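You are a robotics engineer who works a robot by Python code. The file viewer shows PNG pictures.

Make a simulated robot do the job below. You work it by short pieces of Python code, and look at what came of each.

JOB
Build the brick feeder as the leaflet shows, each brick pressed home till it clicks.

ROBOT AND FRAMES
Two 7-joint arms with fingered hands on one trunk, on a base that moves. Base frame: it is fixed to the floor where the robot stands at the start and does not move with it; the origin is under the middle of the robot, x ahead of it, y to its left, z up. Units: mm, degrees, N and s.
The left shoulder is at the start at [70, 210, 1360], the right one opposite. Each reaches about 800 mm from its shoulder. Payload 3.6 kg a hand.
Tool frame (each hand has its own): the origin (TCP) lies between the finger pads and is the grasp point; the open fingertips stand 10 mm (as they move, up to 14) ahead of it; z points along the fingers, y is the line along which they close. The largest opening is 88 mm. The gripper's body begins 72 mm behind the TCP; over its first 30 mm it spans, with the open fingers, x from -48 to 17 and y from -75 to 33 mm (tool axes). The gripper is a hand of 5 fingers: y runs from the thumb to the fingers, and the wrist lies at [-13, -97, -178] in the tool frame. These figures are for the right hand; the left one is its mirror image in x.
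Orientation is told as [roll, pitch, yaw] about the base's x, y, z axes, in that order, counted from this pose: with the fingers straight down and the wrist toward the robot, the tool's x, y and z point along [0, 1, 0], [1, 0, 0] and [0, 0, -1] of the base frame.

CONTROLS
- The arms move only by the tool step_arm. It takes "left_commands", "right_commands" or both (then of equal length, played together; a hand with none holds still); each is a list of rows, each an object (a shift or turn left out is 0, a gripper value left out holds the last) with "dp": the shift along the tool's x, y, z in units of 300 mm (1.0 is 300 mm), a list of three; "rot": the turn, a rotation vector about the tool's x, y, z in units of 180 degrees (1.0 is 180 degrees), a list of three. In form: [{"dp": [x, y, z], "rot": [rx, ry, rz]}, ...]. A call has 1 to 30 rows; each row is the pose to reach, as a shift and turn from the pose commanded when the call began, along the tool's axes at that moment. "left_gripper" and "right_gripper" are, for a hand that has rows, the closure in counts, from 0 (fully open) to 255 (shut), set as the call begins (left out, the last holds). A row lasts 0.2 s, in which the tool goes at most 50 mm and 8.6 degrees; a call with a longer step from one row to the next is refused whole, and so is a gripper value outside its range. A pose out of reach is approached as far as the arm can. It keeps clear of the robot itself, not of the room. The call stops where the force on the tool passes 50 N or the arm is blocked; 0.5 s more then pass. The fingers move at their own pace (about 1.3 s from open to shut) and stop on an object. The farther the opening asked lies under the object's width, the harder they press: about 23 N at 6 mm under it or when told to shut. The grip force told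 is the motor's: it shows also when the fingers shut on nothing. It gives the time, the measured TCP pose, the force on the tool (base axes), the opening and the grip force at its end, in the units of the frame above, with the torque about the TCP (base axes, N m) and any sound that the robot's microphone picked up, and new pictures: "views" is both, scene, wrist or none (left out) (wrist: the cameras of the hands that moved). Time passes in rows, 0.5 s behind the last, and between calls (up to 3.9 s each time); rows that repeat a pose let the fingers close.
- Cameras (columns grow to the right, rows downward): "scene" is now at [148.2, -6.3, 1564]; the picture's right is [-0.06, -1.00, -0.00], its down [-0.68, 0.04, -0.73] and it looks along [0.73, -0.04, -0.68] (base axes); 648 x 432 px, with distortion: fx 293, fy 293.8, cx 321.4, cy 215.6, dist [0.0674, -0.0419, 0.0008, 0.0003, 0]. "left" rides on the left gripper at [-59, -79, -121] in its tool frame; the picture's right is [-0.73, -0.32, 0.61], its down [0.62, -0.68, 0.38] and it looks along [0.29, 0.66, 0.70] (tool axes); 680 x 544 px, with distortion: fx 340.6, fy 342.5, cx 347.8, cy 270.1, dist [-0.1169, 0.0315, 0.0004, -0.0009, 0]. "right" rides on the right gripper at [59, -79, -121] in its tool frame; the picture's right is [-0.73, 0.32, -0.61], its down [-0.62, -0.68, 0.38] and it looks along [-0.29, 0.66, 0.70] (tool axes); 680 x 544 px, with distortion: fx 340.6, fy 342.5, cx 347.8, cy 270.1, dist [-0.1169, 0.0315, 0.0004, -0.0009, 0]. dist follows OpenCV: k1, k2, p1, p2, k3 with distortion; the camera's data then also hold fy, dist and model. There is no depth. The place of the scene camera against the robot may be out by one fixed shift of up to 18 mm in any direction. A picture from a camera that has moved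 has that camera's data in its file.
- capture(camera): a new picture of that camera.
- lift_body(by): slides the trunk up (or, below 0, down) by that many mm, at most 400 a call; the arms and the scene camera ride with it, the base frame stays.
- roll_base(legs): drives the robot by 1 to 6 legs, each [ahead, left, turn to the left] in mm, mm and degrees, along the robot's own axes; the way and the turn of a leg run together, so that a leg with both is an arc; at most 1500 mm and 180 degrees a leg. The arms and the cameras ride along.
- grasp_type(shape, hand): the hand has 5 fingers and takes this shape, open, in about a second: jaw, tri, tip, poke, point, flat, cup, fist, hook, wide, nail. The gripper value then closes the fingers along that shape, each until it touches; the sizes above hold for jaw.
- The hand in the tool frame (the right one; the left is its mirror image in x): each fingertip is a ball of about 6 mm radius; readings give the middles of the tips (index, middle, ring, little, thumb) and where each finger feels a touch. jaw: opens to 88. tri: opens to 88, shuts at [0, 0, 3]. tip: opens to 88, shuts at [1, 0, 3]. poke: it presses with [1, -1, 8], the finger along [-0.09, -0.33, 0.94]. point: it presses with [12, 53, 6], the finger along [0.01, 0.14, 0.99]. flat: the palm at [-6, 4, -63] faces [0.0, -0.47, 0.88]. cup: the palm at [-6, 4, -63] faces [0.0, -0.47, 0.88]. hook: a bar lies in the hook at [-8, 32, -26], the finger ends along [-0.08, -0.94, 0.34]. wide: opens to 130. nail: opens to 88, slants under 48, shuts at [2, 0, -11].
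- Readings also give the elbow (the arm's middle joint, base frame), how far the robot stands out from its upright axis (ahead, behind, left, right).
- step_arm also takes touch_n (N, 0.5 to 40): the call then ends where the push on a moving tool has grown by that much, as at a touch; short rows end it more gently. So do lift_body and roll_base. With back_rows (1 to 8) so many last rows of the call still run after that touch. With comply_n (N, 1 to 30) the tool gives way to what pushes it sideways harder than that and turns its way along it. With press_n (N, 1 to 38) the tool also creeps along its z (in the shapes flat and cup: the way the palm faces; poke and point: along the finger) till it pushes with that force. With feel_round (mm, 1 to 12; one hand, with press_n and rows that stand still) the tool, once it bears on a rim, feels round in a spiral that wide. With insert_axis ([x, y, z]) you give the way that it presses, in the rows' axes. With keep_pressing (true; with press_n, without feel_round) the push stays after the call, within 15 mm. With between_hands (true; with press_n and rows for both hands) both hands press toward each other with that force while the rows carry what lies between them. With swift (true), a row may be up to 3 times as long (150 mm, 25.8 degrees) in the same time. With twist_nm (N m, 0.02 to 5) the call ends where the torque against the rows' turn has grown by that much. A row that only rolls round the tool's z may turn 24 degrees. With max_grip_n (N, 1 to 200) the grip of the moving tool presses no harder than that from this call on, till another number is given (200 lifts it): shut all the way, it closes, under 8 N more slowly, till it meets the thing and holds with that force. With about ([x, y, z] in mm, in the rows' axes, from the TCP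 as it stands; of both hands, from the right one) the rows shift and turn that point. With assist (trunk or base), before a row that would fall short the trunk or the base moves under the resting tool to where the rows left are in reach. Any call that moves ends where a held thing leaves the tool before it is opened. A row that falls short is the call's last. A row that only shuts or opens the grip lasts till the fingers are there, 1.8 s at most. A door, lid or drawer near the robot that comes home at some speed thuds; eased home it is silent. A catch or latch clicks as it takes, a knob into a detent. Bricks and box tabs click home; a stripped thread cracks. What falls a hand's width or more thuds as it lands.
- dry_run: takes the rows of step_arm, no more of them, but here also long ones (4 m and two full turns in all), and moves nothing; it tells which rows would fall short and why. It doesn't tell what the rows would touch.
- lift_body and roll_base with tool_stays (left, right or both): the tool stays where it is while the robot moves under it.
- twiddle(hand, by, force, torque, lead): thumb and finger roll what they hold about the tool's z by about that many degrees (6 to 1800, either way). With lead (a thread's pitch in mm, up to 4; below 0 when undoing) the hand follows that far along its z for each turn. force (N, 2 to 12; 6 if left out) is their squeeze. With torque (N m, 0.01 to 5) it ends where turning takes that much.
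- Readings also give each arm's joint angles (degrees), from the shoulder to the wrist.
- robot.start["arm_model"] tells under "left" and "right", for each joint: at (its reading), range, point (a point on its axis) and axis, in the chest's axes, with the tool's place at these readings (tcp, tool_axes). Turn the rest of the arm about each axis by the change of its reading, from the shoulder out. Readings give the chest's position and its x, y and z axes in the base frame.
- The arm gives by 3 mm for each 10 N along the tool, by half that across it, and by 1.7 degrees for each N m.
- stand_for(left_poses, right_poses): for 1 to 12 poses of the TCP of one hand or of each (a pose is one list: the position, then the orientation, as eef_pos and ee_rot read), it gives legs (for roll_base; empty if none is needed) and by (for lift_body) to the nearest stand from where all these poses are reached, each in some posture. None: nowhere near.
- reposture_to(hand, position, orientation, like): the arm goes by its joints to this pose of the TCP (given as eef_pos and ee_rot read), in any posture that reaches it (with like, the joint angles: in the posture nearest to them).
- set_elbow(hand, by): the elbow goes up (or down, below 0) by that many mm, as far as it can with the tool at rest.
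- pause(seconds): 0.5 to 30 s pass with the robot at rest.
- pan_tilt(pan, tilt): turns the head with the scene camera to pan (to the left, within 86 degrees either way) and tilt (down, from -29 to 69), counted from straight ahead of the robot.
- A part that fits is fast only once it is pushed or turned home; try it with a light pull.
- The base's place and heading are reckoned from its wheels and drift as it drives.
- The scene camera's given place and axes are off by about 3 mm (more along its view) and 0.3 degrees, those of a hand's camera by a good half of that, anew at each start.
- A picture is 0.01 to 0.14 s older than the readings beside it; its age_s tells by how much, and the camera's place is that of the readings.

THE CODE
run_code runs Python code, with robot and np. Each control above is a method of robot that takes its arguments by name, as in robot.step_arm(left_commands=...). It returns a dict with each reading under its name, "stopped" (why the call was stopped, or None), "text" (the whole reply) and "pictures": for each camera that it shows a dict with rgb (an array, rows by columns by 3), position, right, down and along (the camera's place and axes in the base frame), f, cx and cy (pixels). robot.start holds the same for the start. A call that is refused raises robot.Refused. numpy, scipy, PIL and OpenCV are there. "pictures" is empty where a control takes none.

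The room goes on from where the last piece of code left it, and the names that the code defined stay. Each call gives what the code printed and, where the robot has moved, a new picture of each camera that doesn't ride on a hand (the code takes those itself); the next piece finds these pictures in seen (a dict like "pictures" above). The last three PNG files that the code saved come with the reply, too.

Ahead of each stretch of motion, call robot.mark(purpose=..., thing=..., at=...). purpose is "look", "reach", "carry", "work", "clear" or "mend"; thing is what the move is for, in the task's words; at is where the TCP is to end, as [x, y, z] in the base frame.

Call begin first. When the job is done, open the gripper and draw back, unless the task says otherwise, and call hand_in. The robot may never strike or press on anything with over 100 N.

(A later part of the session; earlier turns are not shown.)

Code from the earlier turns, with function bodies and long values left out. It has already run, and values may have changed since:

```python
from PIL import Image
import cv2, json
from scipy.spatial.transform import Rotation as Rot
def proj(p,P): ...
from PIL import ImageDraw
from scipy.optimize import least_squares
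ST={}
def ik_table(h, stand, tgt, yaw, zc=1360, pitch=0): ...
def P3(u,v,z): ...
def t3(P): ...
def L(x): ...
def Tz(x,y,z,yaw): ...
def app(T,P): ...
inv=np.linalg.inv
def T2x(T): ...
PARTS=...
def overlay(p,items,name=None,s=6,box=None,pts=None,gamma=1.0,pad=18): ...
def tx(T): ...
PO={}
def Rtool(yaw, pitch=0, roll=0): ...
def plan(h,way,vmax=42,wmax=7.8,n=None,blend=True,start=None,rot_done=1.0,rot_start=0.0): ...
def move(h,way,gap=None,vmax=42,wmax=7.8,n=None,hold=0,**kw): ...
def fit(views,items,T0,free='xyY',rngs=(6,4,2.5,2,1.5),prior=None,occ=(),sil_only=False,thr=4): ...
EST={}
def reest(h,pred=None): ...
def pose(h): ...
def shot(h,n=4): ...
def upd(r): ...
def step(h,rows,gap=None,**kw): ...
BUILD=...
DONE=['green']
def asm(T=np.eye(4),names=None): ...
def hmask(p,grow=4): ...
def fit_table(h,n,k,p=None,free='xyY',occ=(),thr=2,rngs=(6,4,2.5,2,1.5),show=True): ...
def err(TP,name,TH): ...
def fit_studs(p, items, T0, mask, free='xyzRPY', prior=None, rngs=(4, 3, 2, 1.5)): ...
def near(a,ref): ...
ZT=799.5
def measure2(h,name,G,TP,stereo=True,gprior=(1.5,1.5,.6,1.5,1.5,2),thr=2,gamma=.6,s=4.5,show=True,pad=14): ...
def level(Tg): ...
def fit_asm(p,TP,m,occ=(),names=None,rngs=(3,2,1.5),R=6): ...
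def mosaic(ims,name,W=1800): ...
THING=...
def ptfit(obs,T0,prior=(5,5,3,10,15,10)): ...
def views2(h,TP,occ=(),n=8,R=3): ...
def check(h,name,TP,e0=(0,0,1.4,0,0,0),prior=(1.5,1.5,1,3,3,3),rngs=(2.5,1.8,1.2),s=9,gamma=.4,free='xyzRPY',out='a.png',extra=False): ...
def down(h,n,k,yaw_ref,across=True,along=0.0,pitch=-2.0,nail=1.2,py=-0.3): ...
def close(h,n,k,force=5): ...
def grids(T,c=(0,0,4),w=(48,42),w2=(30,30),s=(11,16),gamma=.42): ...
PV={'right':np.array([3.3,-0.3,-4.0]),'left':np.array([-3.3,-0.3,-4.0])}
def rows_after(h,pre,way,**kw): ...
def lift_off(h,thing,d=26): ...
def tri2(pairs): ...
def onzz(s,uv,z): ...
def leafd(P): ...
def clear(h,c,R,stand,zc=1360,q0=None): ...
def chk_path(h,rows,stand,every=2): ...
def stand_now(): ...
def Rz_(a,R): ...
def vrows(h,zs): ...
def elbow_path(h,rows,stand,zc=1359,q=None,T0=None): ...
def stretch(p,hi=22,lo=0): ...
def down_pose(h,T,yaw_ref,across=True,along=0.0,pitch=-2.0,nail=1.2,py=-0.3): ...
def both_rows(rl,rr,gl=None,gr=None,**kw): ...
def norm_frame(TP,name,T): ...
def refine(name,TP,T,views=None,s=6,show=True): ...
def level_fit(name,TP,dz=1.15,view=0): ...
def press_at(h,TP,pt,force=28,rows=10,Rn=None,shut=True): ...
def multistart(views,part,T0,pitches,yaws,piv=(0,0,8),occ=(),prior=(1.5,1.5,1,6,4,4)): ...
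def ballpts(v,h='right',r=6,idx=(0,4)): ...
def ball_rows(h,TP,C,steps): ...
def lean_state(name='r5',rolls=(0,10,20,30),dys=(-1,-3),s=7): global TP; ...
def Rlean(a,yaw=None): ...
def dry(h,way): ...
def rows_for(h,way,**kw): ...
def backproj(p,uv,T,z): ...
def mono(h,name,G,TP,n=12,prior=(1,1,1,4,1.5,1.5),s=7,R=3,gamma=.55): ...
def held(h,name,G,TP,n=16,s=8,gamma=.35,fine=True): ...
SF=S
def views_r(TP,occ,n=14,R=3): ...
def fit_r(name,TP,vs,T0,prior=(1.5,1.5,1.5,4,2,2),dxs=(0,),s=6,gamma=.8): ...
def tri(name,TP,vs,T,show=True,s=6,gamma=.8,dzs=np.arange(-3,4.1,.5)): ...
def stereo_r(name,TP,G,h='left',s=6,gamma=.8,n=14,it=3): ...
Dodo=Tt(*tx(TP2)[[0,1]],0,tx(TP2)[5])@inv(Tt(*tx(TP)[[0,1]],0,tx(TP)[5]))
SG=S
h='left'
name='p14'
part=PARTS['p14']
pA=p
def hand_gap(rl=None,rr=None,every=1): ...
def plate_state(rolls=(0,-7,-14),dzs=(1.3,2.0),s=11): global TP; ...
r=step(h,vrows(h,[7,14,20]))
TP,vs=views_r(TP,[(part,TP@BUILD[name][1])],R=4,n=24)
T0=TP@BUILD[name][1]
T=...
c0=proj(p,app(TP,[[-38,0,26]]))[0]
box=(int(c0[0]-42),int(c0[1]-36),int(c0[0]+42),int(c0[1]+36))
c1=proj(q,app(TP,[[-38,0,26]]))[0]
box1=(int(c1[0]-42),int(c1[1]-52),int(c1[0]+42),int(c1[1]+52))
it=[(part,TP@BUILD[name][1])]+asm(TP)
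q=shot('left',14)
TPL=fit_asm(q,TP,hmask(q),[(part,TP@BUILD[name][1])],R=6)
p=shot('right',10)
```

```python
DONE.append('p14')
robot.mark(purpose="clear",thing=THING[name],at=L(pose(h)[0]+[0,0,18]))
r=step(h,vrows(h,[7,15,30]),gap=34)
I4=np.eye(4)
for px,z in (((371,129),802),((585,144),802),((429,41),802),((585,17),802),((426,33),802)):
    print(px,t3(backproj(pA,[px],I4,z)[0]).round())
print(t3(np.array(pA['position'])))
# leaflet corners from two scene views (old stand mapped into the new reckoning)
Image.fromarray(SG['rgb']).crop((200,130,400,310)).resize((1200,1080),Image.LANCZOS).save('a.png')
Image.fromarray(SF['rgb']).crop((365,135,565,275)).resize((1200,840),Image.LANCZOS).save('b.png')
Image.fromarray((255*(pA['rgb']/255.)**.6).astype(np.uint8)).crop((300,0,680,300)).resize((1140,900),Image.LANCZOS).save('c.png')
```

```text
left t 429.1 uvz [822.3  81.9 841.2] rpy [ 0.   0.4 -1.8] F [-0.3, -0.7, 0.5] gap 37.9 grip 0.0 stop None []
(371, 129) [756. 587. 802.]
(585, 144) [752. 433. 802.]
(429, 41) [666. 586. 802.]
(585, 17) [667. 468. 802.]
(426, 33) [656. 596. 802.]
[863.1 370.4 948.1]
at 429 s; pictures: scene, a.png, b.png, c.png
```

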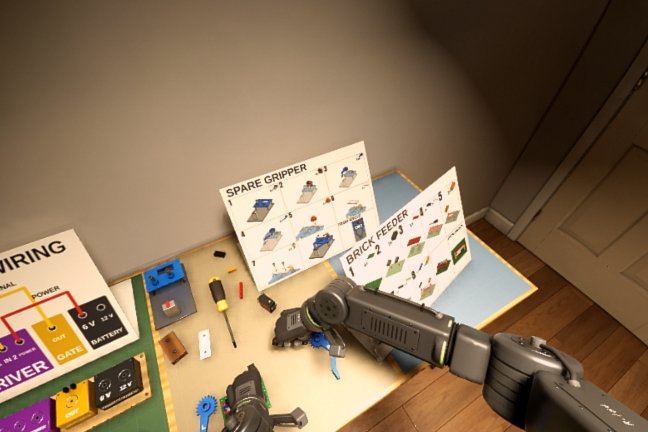

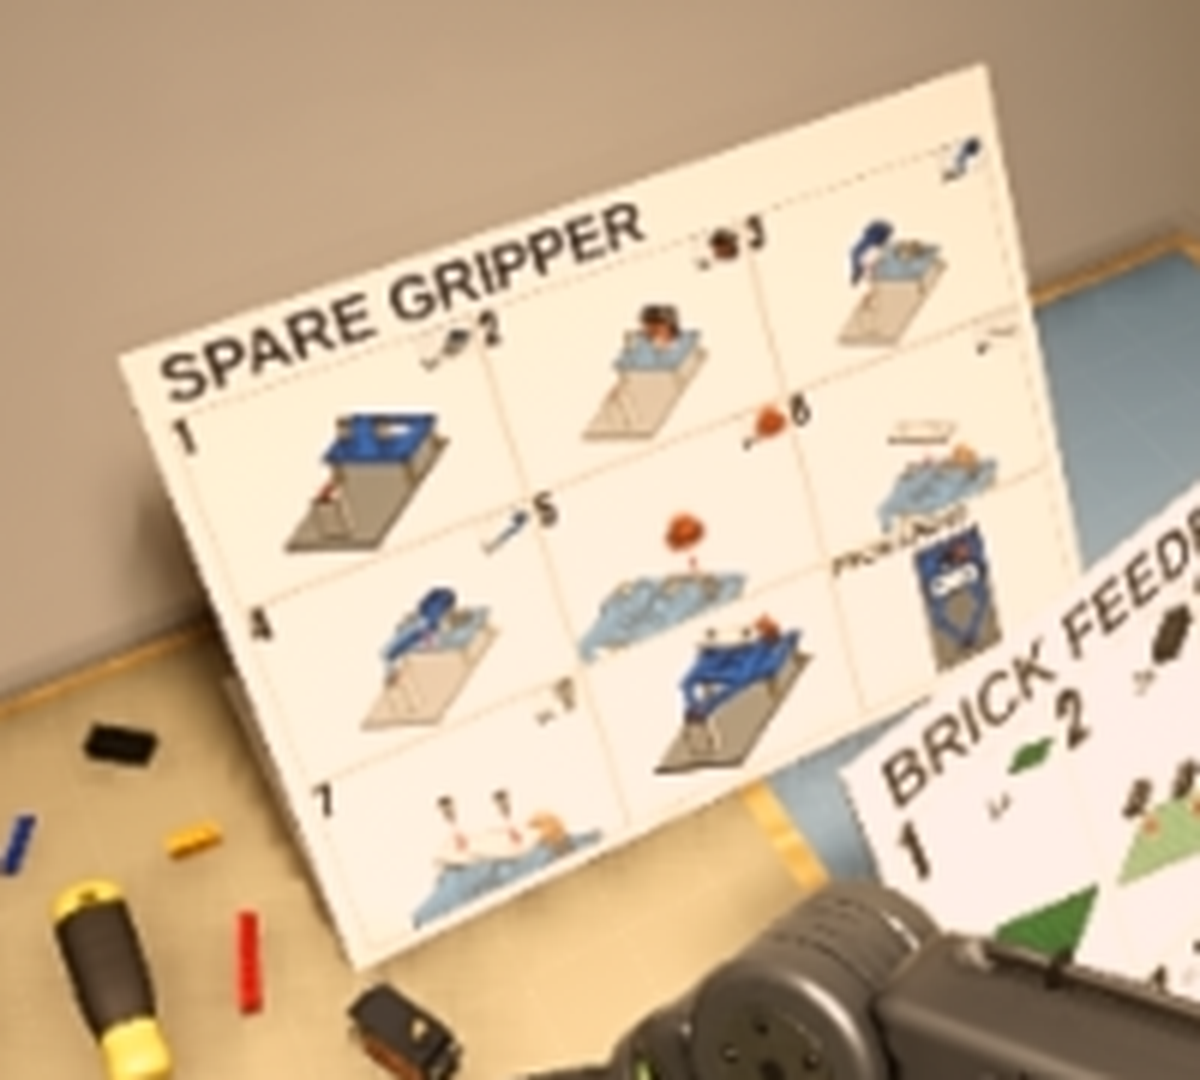

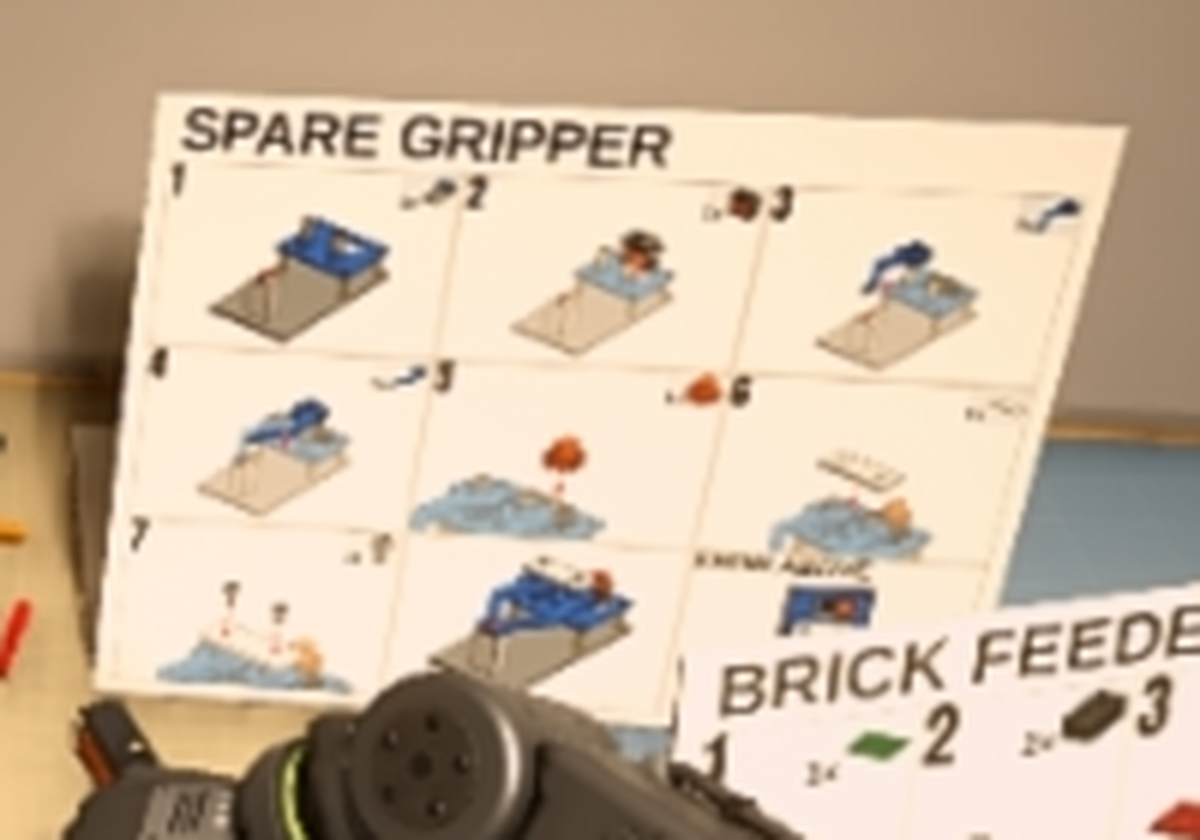

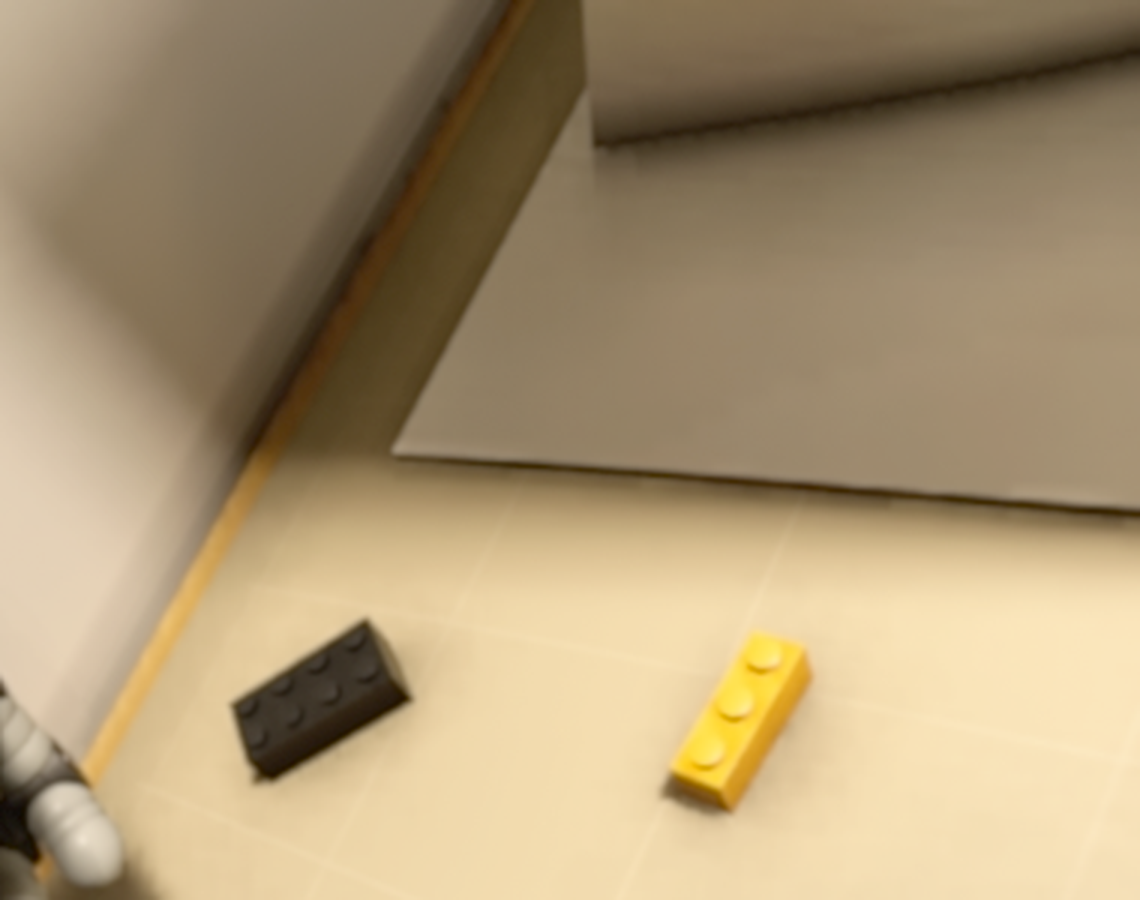

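```python
for px in ((431,151.7),(679,170),(499,49),(679,18)): print(px,t3(backproj(pA,[px],I4,802)[0]).round())
def ray(p,px,D=np.eye(4)):
    C=np.array(p['position'],float); Q=backproj(p,[px],I4,800)[0]; C,Q=app(D,C),app(D,Q); d=Q-C; return C,d/np.linalg.norm(d)
def meet(rs):
    A=sum(np.eye(3)-np.outer(d,d) for C,d in rs); b=sum((np.eye(3)-np.outer(d,d))@C for C,d in rs); X=np.linalg.solve(A,b)
    return t3(X).round(),[round(float(np.linalg.norm(np.cross(X-C,d))),1) for C,d in rs]
g=lambda x,y:(200+x/6-.5,130+y/6-.5); f=lambda x,y:(365+x/6-.5,135+y/6-.5)
print('TL',meet([ray(SG,g(117,354)),ray(SF,f(158,93),Dodo)]))
print('BL',meet([ray(SG,g(358,970)),ray(SF,f(93,690),Dodo)]),t3(backproj(SG,[g(358,970)],I4,802)[0]).round())
print('TR',meet([ray(SG,g(985,63)),ray(SF,f(1130,127),Dodo)]))
```

```text
(431, 151.7) [769. 518. 802.]
(679, 170) [760. 395. 802.]
(499, 49) [685. 513. 802.]
(679, 18) [679. 423. 802.]
TL (array([ 763.,  480., 1069.]), [1.7, 1.7])
BL (array([752., 329., 804.]), [1.4, 1.4]) [753. 332. 802.]
TR (array([ 343.,  504., 1072.]), [1.8, 1.8])
at 429 s; pictures: none, as the robot has not moved
```

```python
rgb=pA['rgb'].astype(float); my=(rgb[...,0]>rgb[...,2]*1.0)&((rgb[...,1]-rgb[...,2])>0.55*rgb[...,1])&(rgb[...,1]>60)
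my[:300]=0; my[:,:470]=0; my[450:]=0
cs,_=cv2.findContours(my.astype(np.uint8),cv2.RETR_EXTERNAL,cv2.CHAIN_APPROX_NONE); cc=max(cs,key=len)[:,0]
# outer arc: the side away from the handle
arc=cc[(cc[:,0]-0.45*(cc[:,1]-372))<540]; arc=arc[(arc[:,0]+0.45*(arc[:,1]-372))<548]
C=np.array(pA['position'],float); Q=backproj(pA,arc,I4,800); dd=Q-C; dd/=np.linalg.norm(dd,axis=1,keepdims=True)
def fres(x):
    c=np.r_[x[:2],ZT+1+15.5]; return np.linalg.norm(np.cross(c-C,dd),axis=1)-x[2]
s=least_squares(fres,np.r_[P3(856,405,0)[:2],15],loss='soft_l1',f_scale=.3); HC=np.r_[s.x[:2],ZT+16.5]; HR=s.x[2]; print(t3(HC),HR,np.median(abs(s.fun)),len(arc))
im=Image.fromarray((255*(pA['rgb']/255.)**.6).astype(np.uint8)).crop((440,180,680,470)).resize((960,1160),Image.LANCZOS); d_=ImageDraw.Draw(im)
for x,y in arc: d_.ellipse([(x-440+.5)*4-2,(y-180+.5)*4-2,(x-440+.5)*4+2,(y-180+.5)*4+2],fill=(255,0,0))
im.save('a.png'); print(tx(PO['o13']))
```

```text
[863.6 406.  816. ] 8.071662914547396 1.777392298226057 164
[804.6 426.6 799.5   0.    0.   88.1]
at 429 s; pictures: a.png
```

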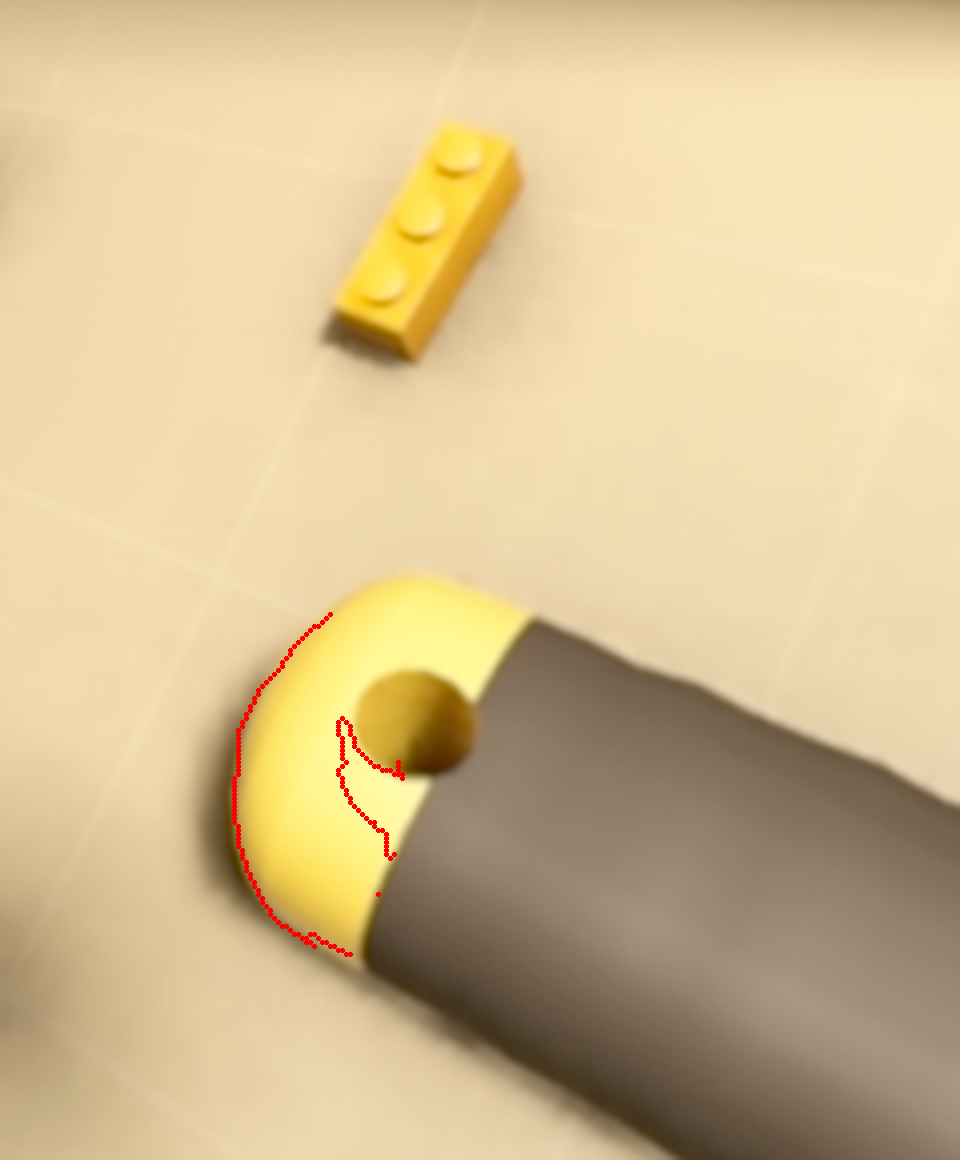

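```python
for x,y in ((530,615),(410,575),(330,615),(260,690),(235,790),(265,900),(360,968),(700,690),(620,1125),(415,720)):
    px=(440+x/4-.5,180+y/4-.5); print((x,y),t3(backproj(pA,[px],I4,815.5)[0]).round(1))
sn=stand_now()
for zc in (1275,1250,1230):
    for yw in (-92,-100):
        q,e_,el,wr=ik_table('left',sn,(804.6,426.6,811),yw,zc=zc); print(zc,yw,q,e_,el.round(),wr.round())
```

```text
(530, 615) [838.7 398.4 815.5]
(410, 575) [840.1 408.8 815.5]
(330, 615) [846.7 413.1 815.5]
(260, 690) [855.9 415.2 815.5]
(235, 790) [865.  412.4 815.5]
(265, 900) [871.8 405.2 815.5]
(360, 968) [872.1 395.8 815.5]
(700, 690) [838.3 384.7 815.5]
(620, 1125) [870.8 375.  815.5]
(415, 720) [851.4 402.2 815.5]
1275 -92 [ 46.  30. -40.  33.  89. -62. -84.] 0.0 [ 989.  186. 1100.] [901. 442. 989.]
1275 -100 [  55.   21.  -27.   11.   78.  -69. -103.] 0.5 [ 938.  201. 1128.] [898. 455. 989.]
1250 -92 [ 46.  35. -46.  43.  93. -62. -78.] 0.0 [1014.  189. 1082.] [901. 442. 989.]
1250 -100 [ 51.  32. -50.  33.  98. -67. -90.] 0.0 [ 990.  199. 1094.] [898. 456. 989.]
1230 -92 [ 47.  39. -49.  49.  95. -61. -73.] 0.0 [1028.  192. 1071.] [901. 442. 989.]
1230 -100 [ 52.  36. -54.  40. 101. -66. -85.] 0.0 [1009.  201. 1082.] [898. 456. 989.]
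at 429 s; pictures: none, as the robot has not moved
```

```python
name='o13'; part=PARTS['o13']; p0,R0=pose(h)
rows=plan(h,[(p0+[0,0,16]+(P3(30,10,0)-P3(0,0,0)),R0),(P3(880,220,880),Rtool(-30)),(P3(872,405,880),Rtool(-82))])
print(len(rows),hand_gap(rl=rows),robot.dry_run(left_commands=rows)['text'].split('\n')[0])
assert min(hand_gap(rl=rows))>15
robot.mark(purpose="reach",thing=THING[name],at=L(P3(804.6,426.6,797)))
r=step(h,rows,gap=34,max_grip_n=5)
r=upd(robot.lift_body(by=-100,tool_stays='both')); reest('left'); reest('right'); print(r['stopped'],ST['chest position'],t3(pose('left')[0]),t3(pose('right')[0]),t3(np.array(ST['right_elbow'])),ST['left_joint angles'])
T=PO['o13']; ch,Rh=down_pose(h,T@Tz(0,0,0,-3),-92,across=False,pitch=-1.0,nail=22)
way=[(P3(848,436,850),Rh),(ch,Rh)]
print(tx(np.r_[np.c_[Rh,ch],[[0,0,0,1]]]),dry(h,way+[(ch-[0,0,22],Rh)]).split('\n')[0])
```

```text
13 [36, 48, 57, 72, 83, 91, 104, 120, 141, 165, 187, 201, 207] every row is in reach
left t 432.7 uvz [872.  405.6 880.8] rpy [  0.2  -0.1 -81.9] F [0.9, -0.1, -0.2] gap 35.9 grip 0.0 stop None []
None [888.9, 997.6, 1259.2] [872.  405.1 881. ] [724.4 141.8 855.5] [ 449.3 -110.8 1051.5] [36.7, 59.9, -48.7, 77.7, 97.7, -51.7, -54.0]
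[804.1 428.5 817.6 179.    0.   -4.9] every row is in reach
at 435 s; pictures: scene
```

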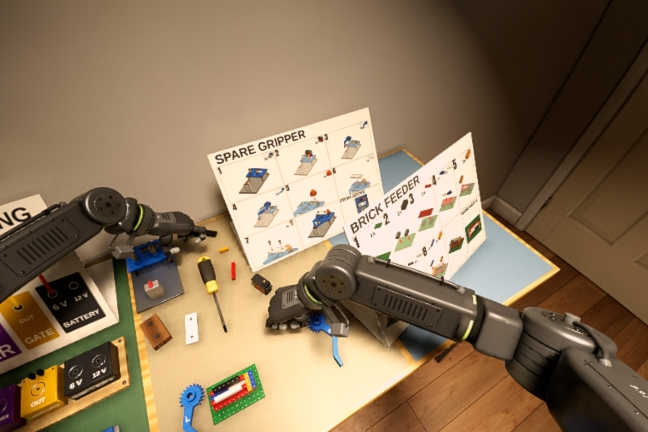

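```python
IMS=[]; ok,p,T=fit_table(h,'o13','o13')
T=PO['o13']; Rh=Rtool(near(tx(T)[5],-92)-3,-1.0); pv=np.array([-2.0,-0.6,-3.9]); ch=app(T,[0,0,19])-Rh@pv
r=move(h,[(P3(846,435,848),Rh),(ch,Rh)],vmax=22)
ok,p2,T=fit_table(h,'o13','o13'); print(ST['left_fingertips'])
mosaic([Image.fromarray((255*(v['rgb']/255.)**.6).astype(np.uint8)).resize((1020,816)) for v in (p,p2)]+IMS[-1:],'a.png',W=2100)
```

```text
o13 [805.6 425.9 799.5   0.    0.   87.2] 0.15 134 [0.69] in tool [  10.6   68.4   81.8 -179.6    0.1  -79. ] OK
left t 436.7 uvz [804.9 428.2 815.1] rpy [ -0.1  -0.9 -95.8] F [-0.3, 0.3, -0.3] gap 35.9 grip 0.0 stop None []
o13 [805.7 425.3 799.5   0.    0.   88. ] 0.1 123 [0.75] in tool [ -2.9  -0.7  15.6 179.9   0.9 -93.9] OK
[[-1.4, 23.0, -10.1], [7.0, -3.3, -40.2], [20.8, -6.3, -47.4], [29.9, -6.6, -51.5], [-0.8, -23.8, -11.6]]
at 437 s; pictures: scene, a.png
```

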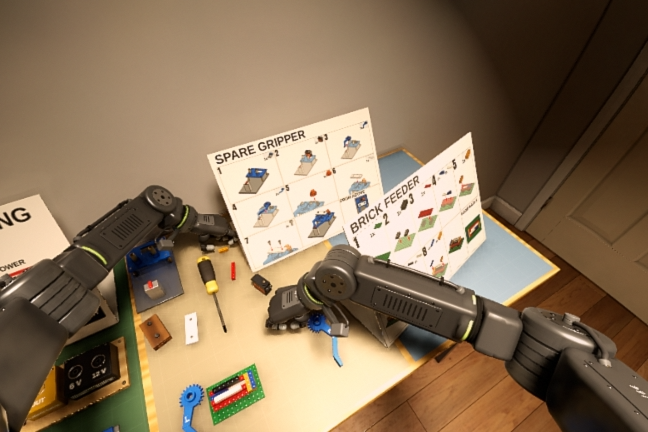

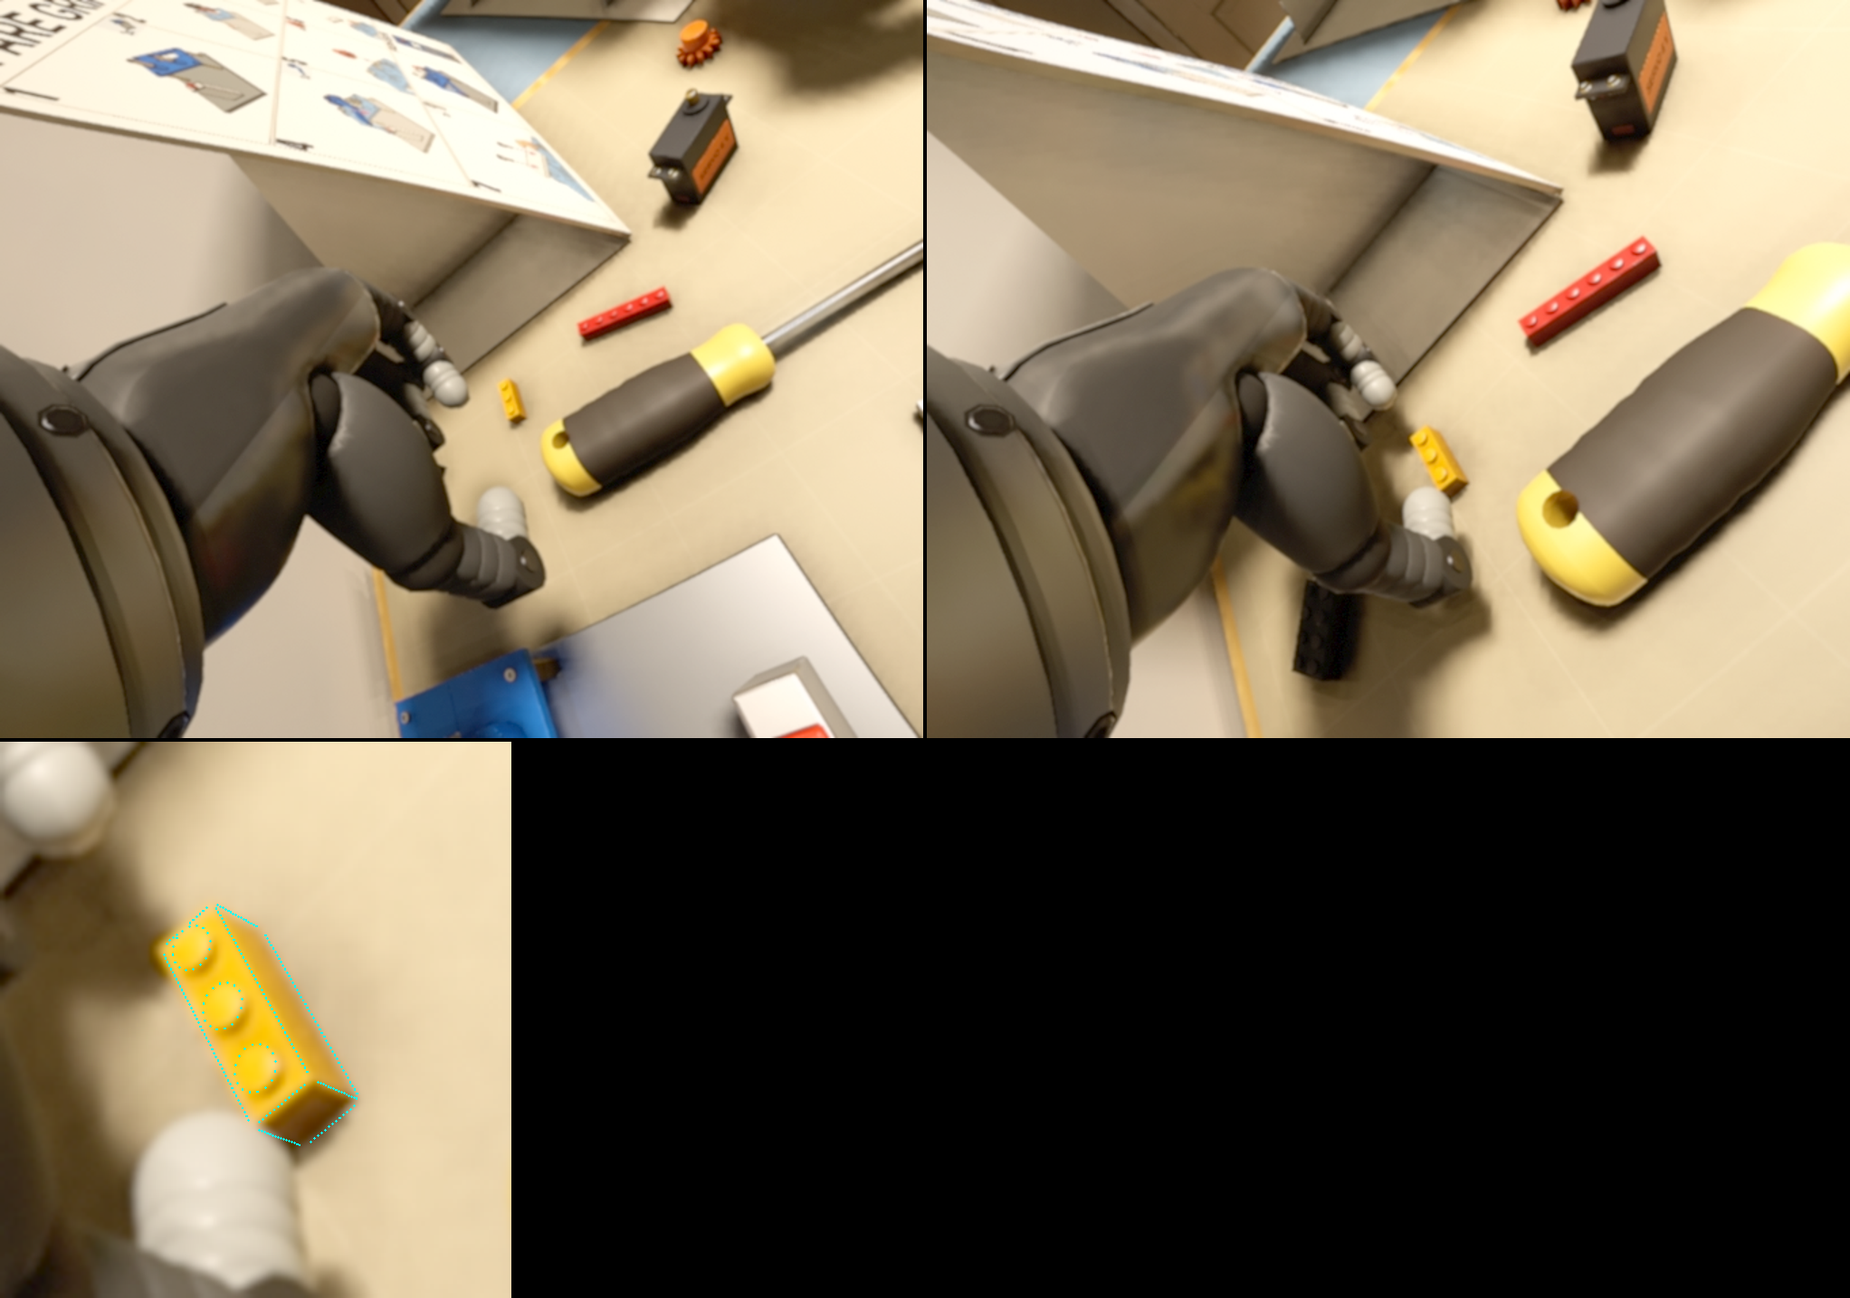

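```python
T0=PO['o13'].copy(); T0[2,3]=800.4; T=fit([(p2,hmask(p2))],part,T0,free='xyY',thr=2,rngs=(3,2,1.5)); PO['o13']=T; print(tx(T))
Rh=Rtool(near(tx(T)[5],-92)-1.5,-1.5); pv=np.array([-1.9,-0.2,-3.2]); c=T[:3,3]-Rh@pv
r=move(h,[(c,Rh)],vmax=8,gap=31); print(ST['left_fingertips'][0],ST['left_fingertips'][4],ST.get('left_touch'))
IMS=[]; ok,p,T=fit_table(h,'o13','o13')
tips=np.array(ST['left_fingertips']); print([app(inv(T)@EST[h],tips[i]).round(1) for i in (0,4)])
overlay(p,[(part,T)],s=4,gamma=.7,pad=90,name='a.png');
```

```text
[806.3 425.  800.4   0.    0.   88.1]
left t 437.9 uvz [806.  426.8 797.4] rpy [ -0.1  -1.5 -93.5] F [0.5, -0.9, 0.7] gap 31.4 grip 0.0 stop None []
[-0.7, 22.7, -11.1] [-1.1, -21.8, -11.5] None
o13 [806.1 425.4 800.4   0.    0.   88.6] 0.17 115 [0.77] in tool [ -1.4   0.1  -3.  179.8   1.5 -92.1] OK
[array([-22.4,   0.1,   8.7]), array([22.1, -1.1,  8. ])]
at 438 s; pictures: scene, a.png
```

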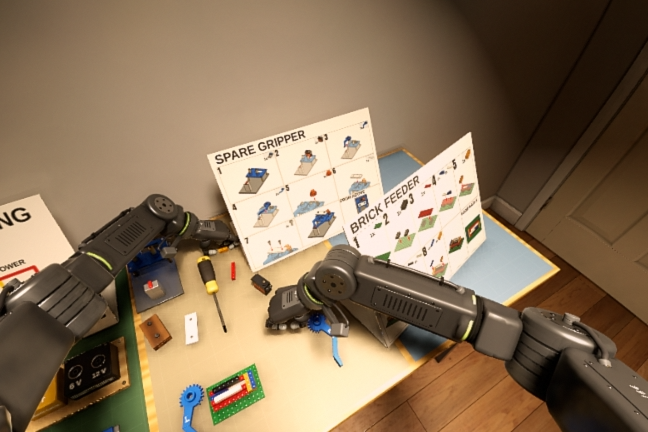

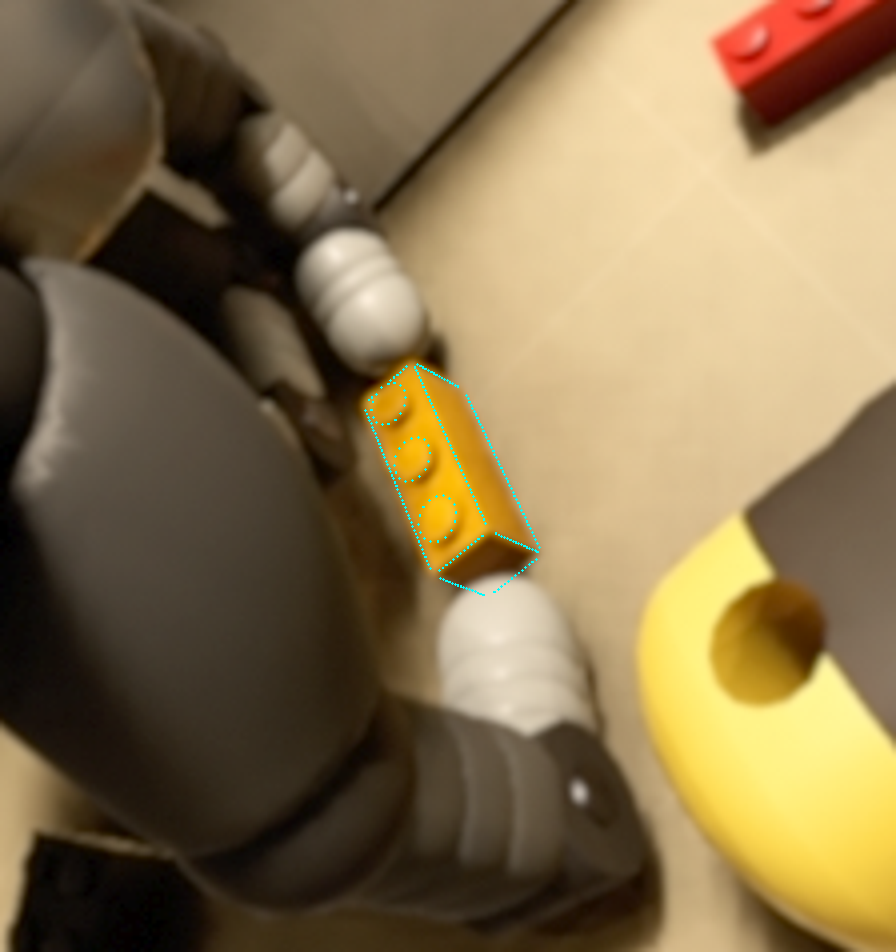

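```python
w=dict(dp=[0.5/300,0,0.7/300],rot=[0.5/180,0,0])
r=step(h,[w]*5,gap=12,max_grip_n=5); print(ST['left_fingertips'][0],ST['left_fingertips'][4],ST.get('left_touch'))
IMS=[]; ok,p,T=fit_table(h,'o13','o13'); G=inv(EST[h])@T
tips=np.array(ST['left_fingertips']); print([app(inv(T)@EST[h],tips[i]).round(1) for i in (0,4)])
overlay(p,[(part,T)],s=6,gamma=.7,pad=40,name='a.png');
```

```text
left t 439.4 uvz [806.2 427.5 796.7] rpy [ -0.1  -1.  -93.6] F [0.06, -0.11, 0.33] gap 18.8 grip 5.0 stop None []
[-1.4, 15.2, -10.1] [-2.0, -17.1, -11.1] [[-1.9, 11.6, -9.7], None, None, None, [-1.4, -12.1, -11.0]]
o13 [843.6 428.4 800.4   0.    0.   84. ] 0.58 66 [0.88] in tool [ -1.5 -37.3  -4.4 179.9   1.  -87.6] BAD
[array([-52.3,  -2.3,   6.6]), array([-20.1,  -0.3,   7.1])]
at 439 s; pictures: scene, a.png
```

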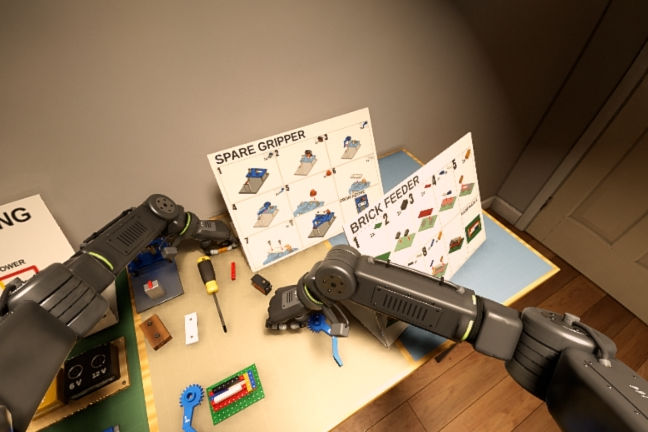

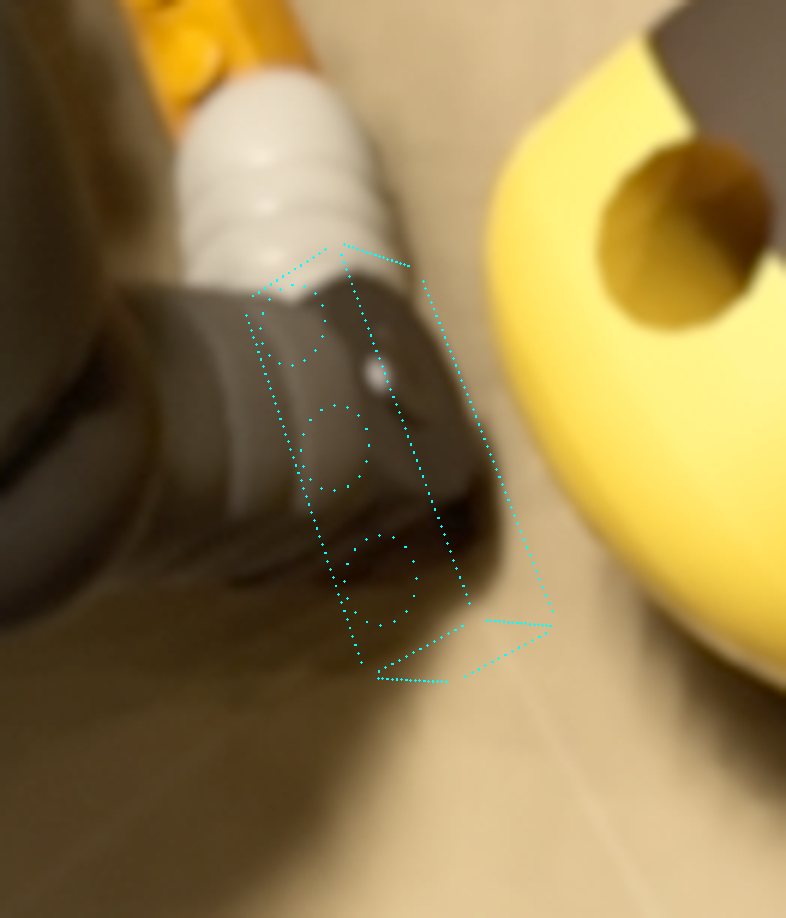

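```python
T0=PO['o13'].copy(); Gt=inv(EST[h])@T0; Gt[:3,3]=[-2.0,-0.25,Gt[2,3]]; T0=EST[h]@Gt
T=fit([(p,hmask(p))],part,T0,free='yY',thr=2,rngs=(3,2,1.5)); G=inv(EST[h])@T; print(T2x(G),fit.med,fit.n)
overlay(p,[(part,T)],s=6,gamma=.7,pad=40,name='a.png')
c=[TP@Tz(1.5,0,14,0)@BUILD[name][1]@Tz(0,0,0,a)@inv(G) for a in (0,180)]
Tg=min(c,key=lambda T:Rot.from_matrix(T[:3,:3].T@Rtool(-2)).magnitude()); print(tx(Tg))
p0,R0=pose(h)
way=[(P3(808,430,815),R0),(P3(850,436,848),R0),(P3(875,390,862),Rtool(-75)),(P3(890,220,862),Rtool(-25)),(np.r_[Tg[:2,3],852],Tg[:3,:3]),(Tg[:3,3],Tg[:3,:3])]
print(dry(h,way+[(Tg[:3,3]-[0,0,13],Tg[:3,:3])]).split('\n')[0])
```

```text
[ -1.6  -0.3  -3.7 179.9   1.  -89.8] 0.12 65
[896.   91.6 834.6 179.3  -0.4  89.3]
every row is in reach
at 439 s; pictures: scene, a.png
```

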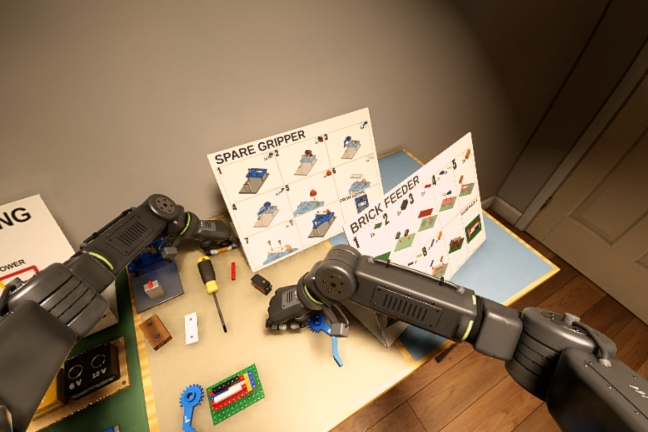

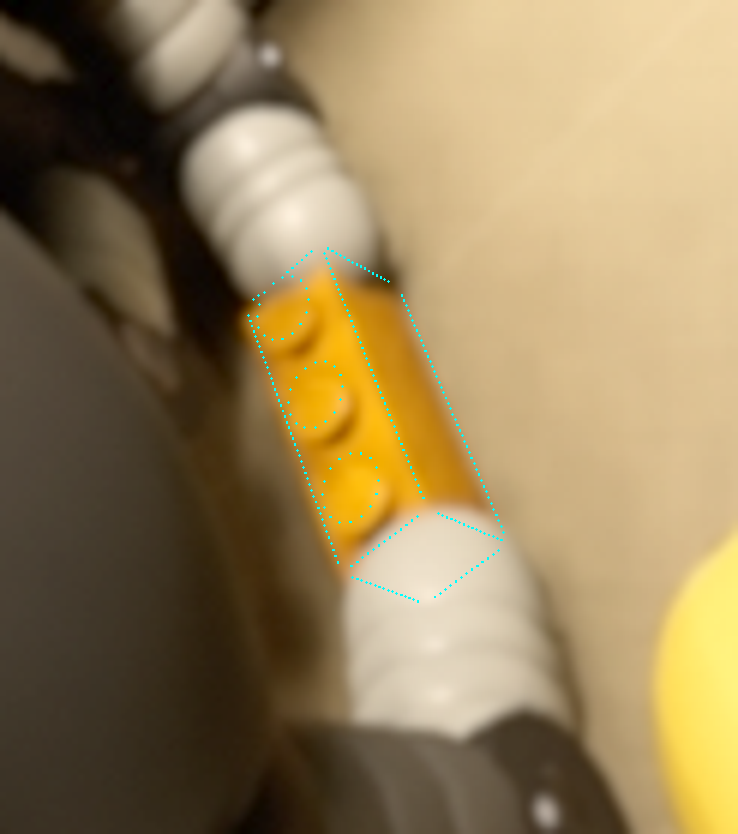

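```python
c=[TPL@Tz(2.5,0,13,0)@BUILD[name][1]@Tz(0,0,0,a)@inv(G) for a in (0,180)]
Tg=min(c,key=lambda T:Rot.from_matrix(T[:3,:3].T@Rtool(-2)).magnitude())
p0,R0=pose(h)
rows=rows_after(h,[2.5,8],[(P3(809,431,816),R0),(P3(850,437,848),R0),(P3(876,390,862),Rtool(-78)),(P3(892,220,860),Rtool(-25)),(np.r_[Tg[:2,3],852],Tg[:3,:3]),(Tg[:3,3],Tg[:3,:3])],vmax=26,wmax=7.4)
print(len(rows),min(hand_gap(rl=rows)))
robot.mark(purpose="carry",thing=THING[name],at=L(Tg[:3,3]-[0,0,12]))
r=step(h,rows); print(ST[h+'_fingertips'][0],ST[h+'_fingertips'][4],ST.get(h+'_touch'),ST['left_joint angles'])
TP,vs=views_r(TP,[(part,EST[h]@G)],R=6)
T=vs[1][0]['tcp']@G; print(err(TP,name,T))
mosaic([overlay(v,[(part,T)]+asm(TP),s=s_,gamma=.55,pad=12) for (v,_),s_ in zip(vs,(6,4))],'a.png',W=2200)
```

```text
21 81
left t 444.7 uvz [893.5  91.4 834.9] rpy [-0.  -0.8 -1.1] F [0.9, -0.6, -0.2] gap 18.0 grip 5.3 stop None []
[-1.4, 15.2, -10.1] [-0.6, -17.3, -10.7] [[-1.7, 10.7, -9.5], None, None, None, [-0.8, -13.1, -10.4]] [-40.2, 29.5, -23.5, 139.3, -30.2, -76.5, 69.9]
 asm R [856.8  92.2 798.9   0.2  -0.1  91.8] 0.17 1453
 asm L [854.4  91.7 800.6  -0.2  -0.2  91.9] 0.18 1379
[1.64, 3.24, 12.31, 0.42, 0.05, -3.16]
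at 445 s; pictures: scene, a.png
```

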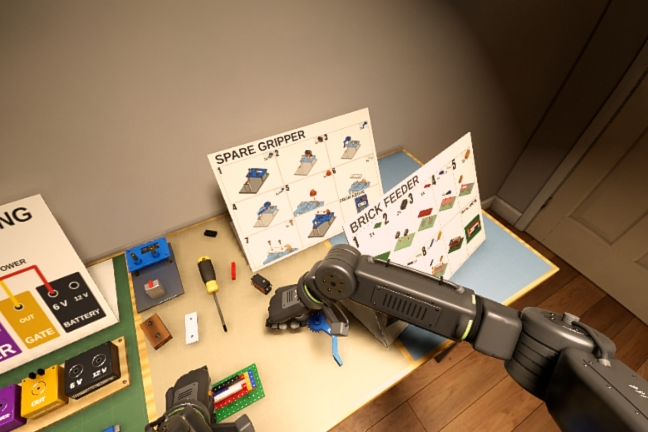

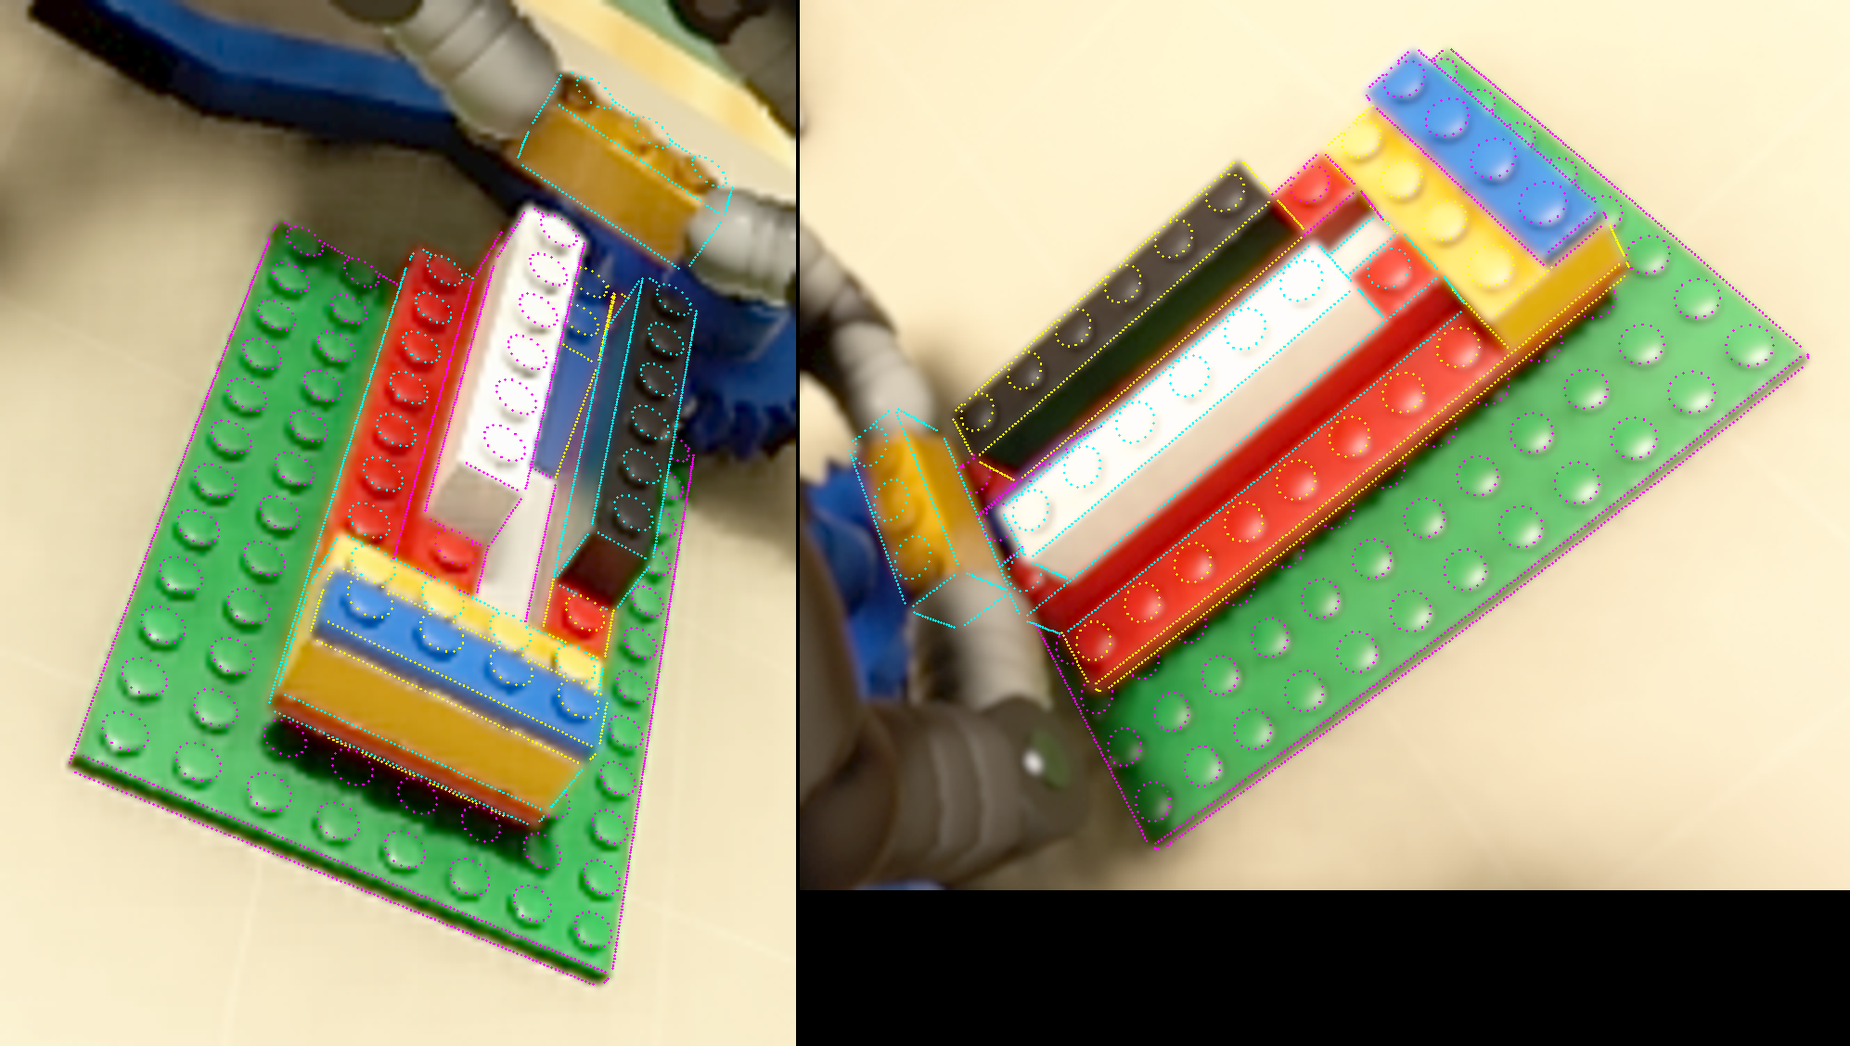

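```python
def fit_o(TP,vs,T0,prior=(.6,1,1,5,2,3),s=9):
    T=fit(vs,part,T0,free='xyzRPY',prior=prior,thr=2,rngs=(3,2,1.5,1.2),occ=asm(TP)); print(' edges',err(TP,name,T),fit.med,[len(E[1]) for E in fit.E],fit.sd)
    xs=[T2x(inv(T)@fit_studs(v,[(part,np.eye(4))],T,m,free='x',rngs=(3,2,1.5)))[0] for v,m in vs]; print(' stud shifts along',np.round(xs,2),'part x axis in build',(TP[:3,:3].T@T[:3,0]).round(1),'in tool',T2x(inv(vs[1][0]['tcp'])@T))
    measure2.views=vs; measure2.TH=T; ims=[overlay(v,[(part,T)],s=s_,gamma=.55,pad=20) for (v,_),s_ in zip(vs,(s*1.4,s))]; mosaic(ims,'a.png',W=2200); return T
T=fit_o(TP,vs,vs[1][0]['tcp']@G)
```

```text
edges [1.79, 3.81, 12.08, 0.69, -3.73, -3.76] 0.18 [60, 68] [0.3 0.1 0.2 0.8 0.8 0.6]
 stud shifts along [1.7 1.1] part x axis in build [0.1 1.  0. ] in tool [ -1.4  -0.9  -3.5 176.1   1.4 -89.2]
at 445 s; pictures: a.png
```

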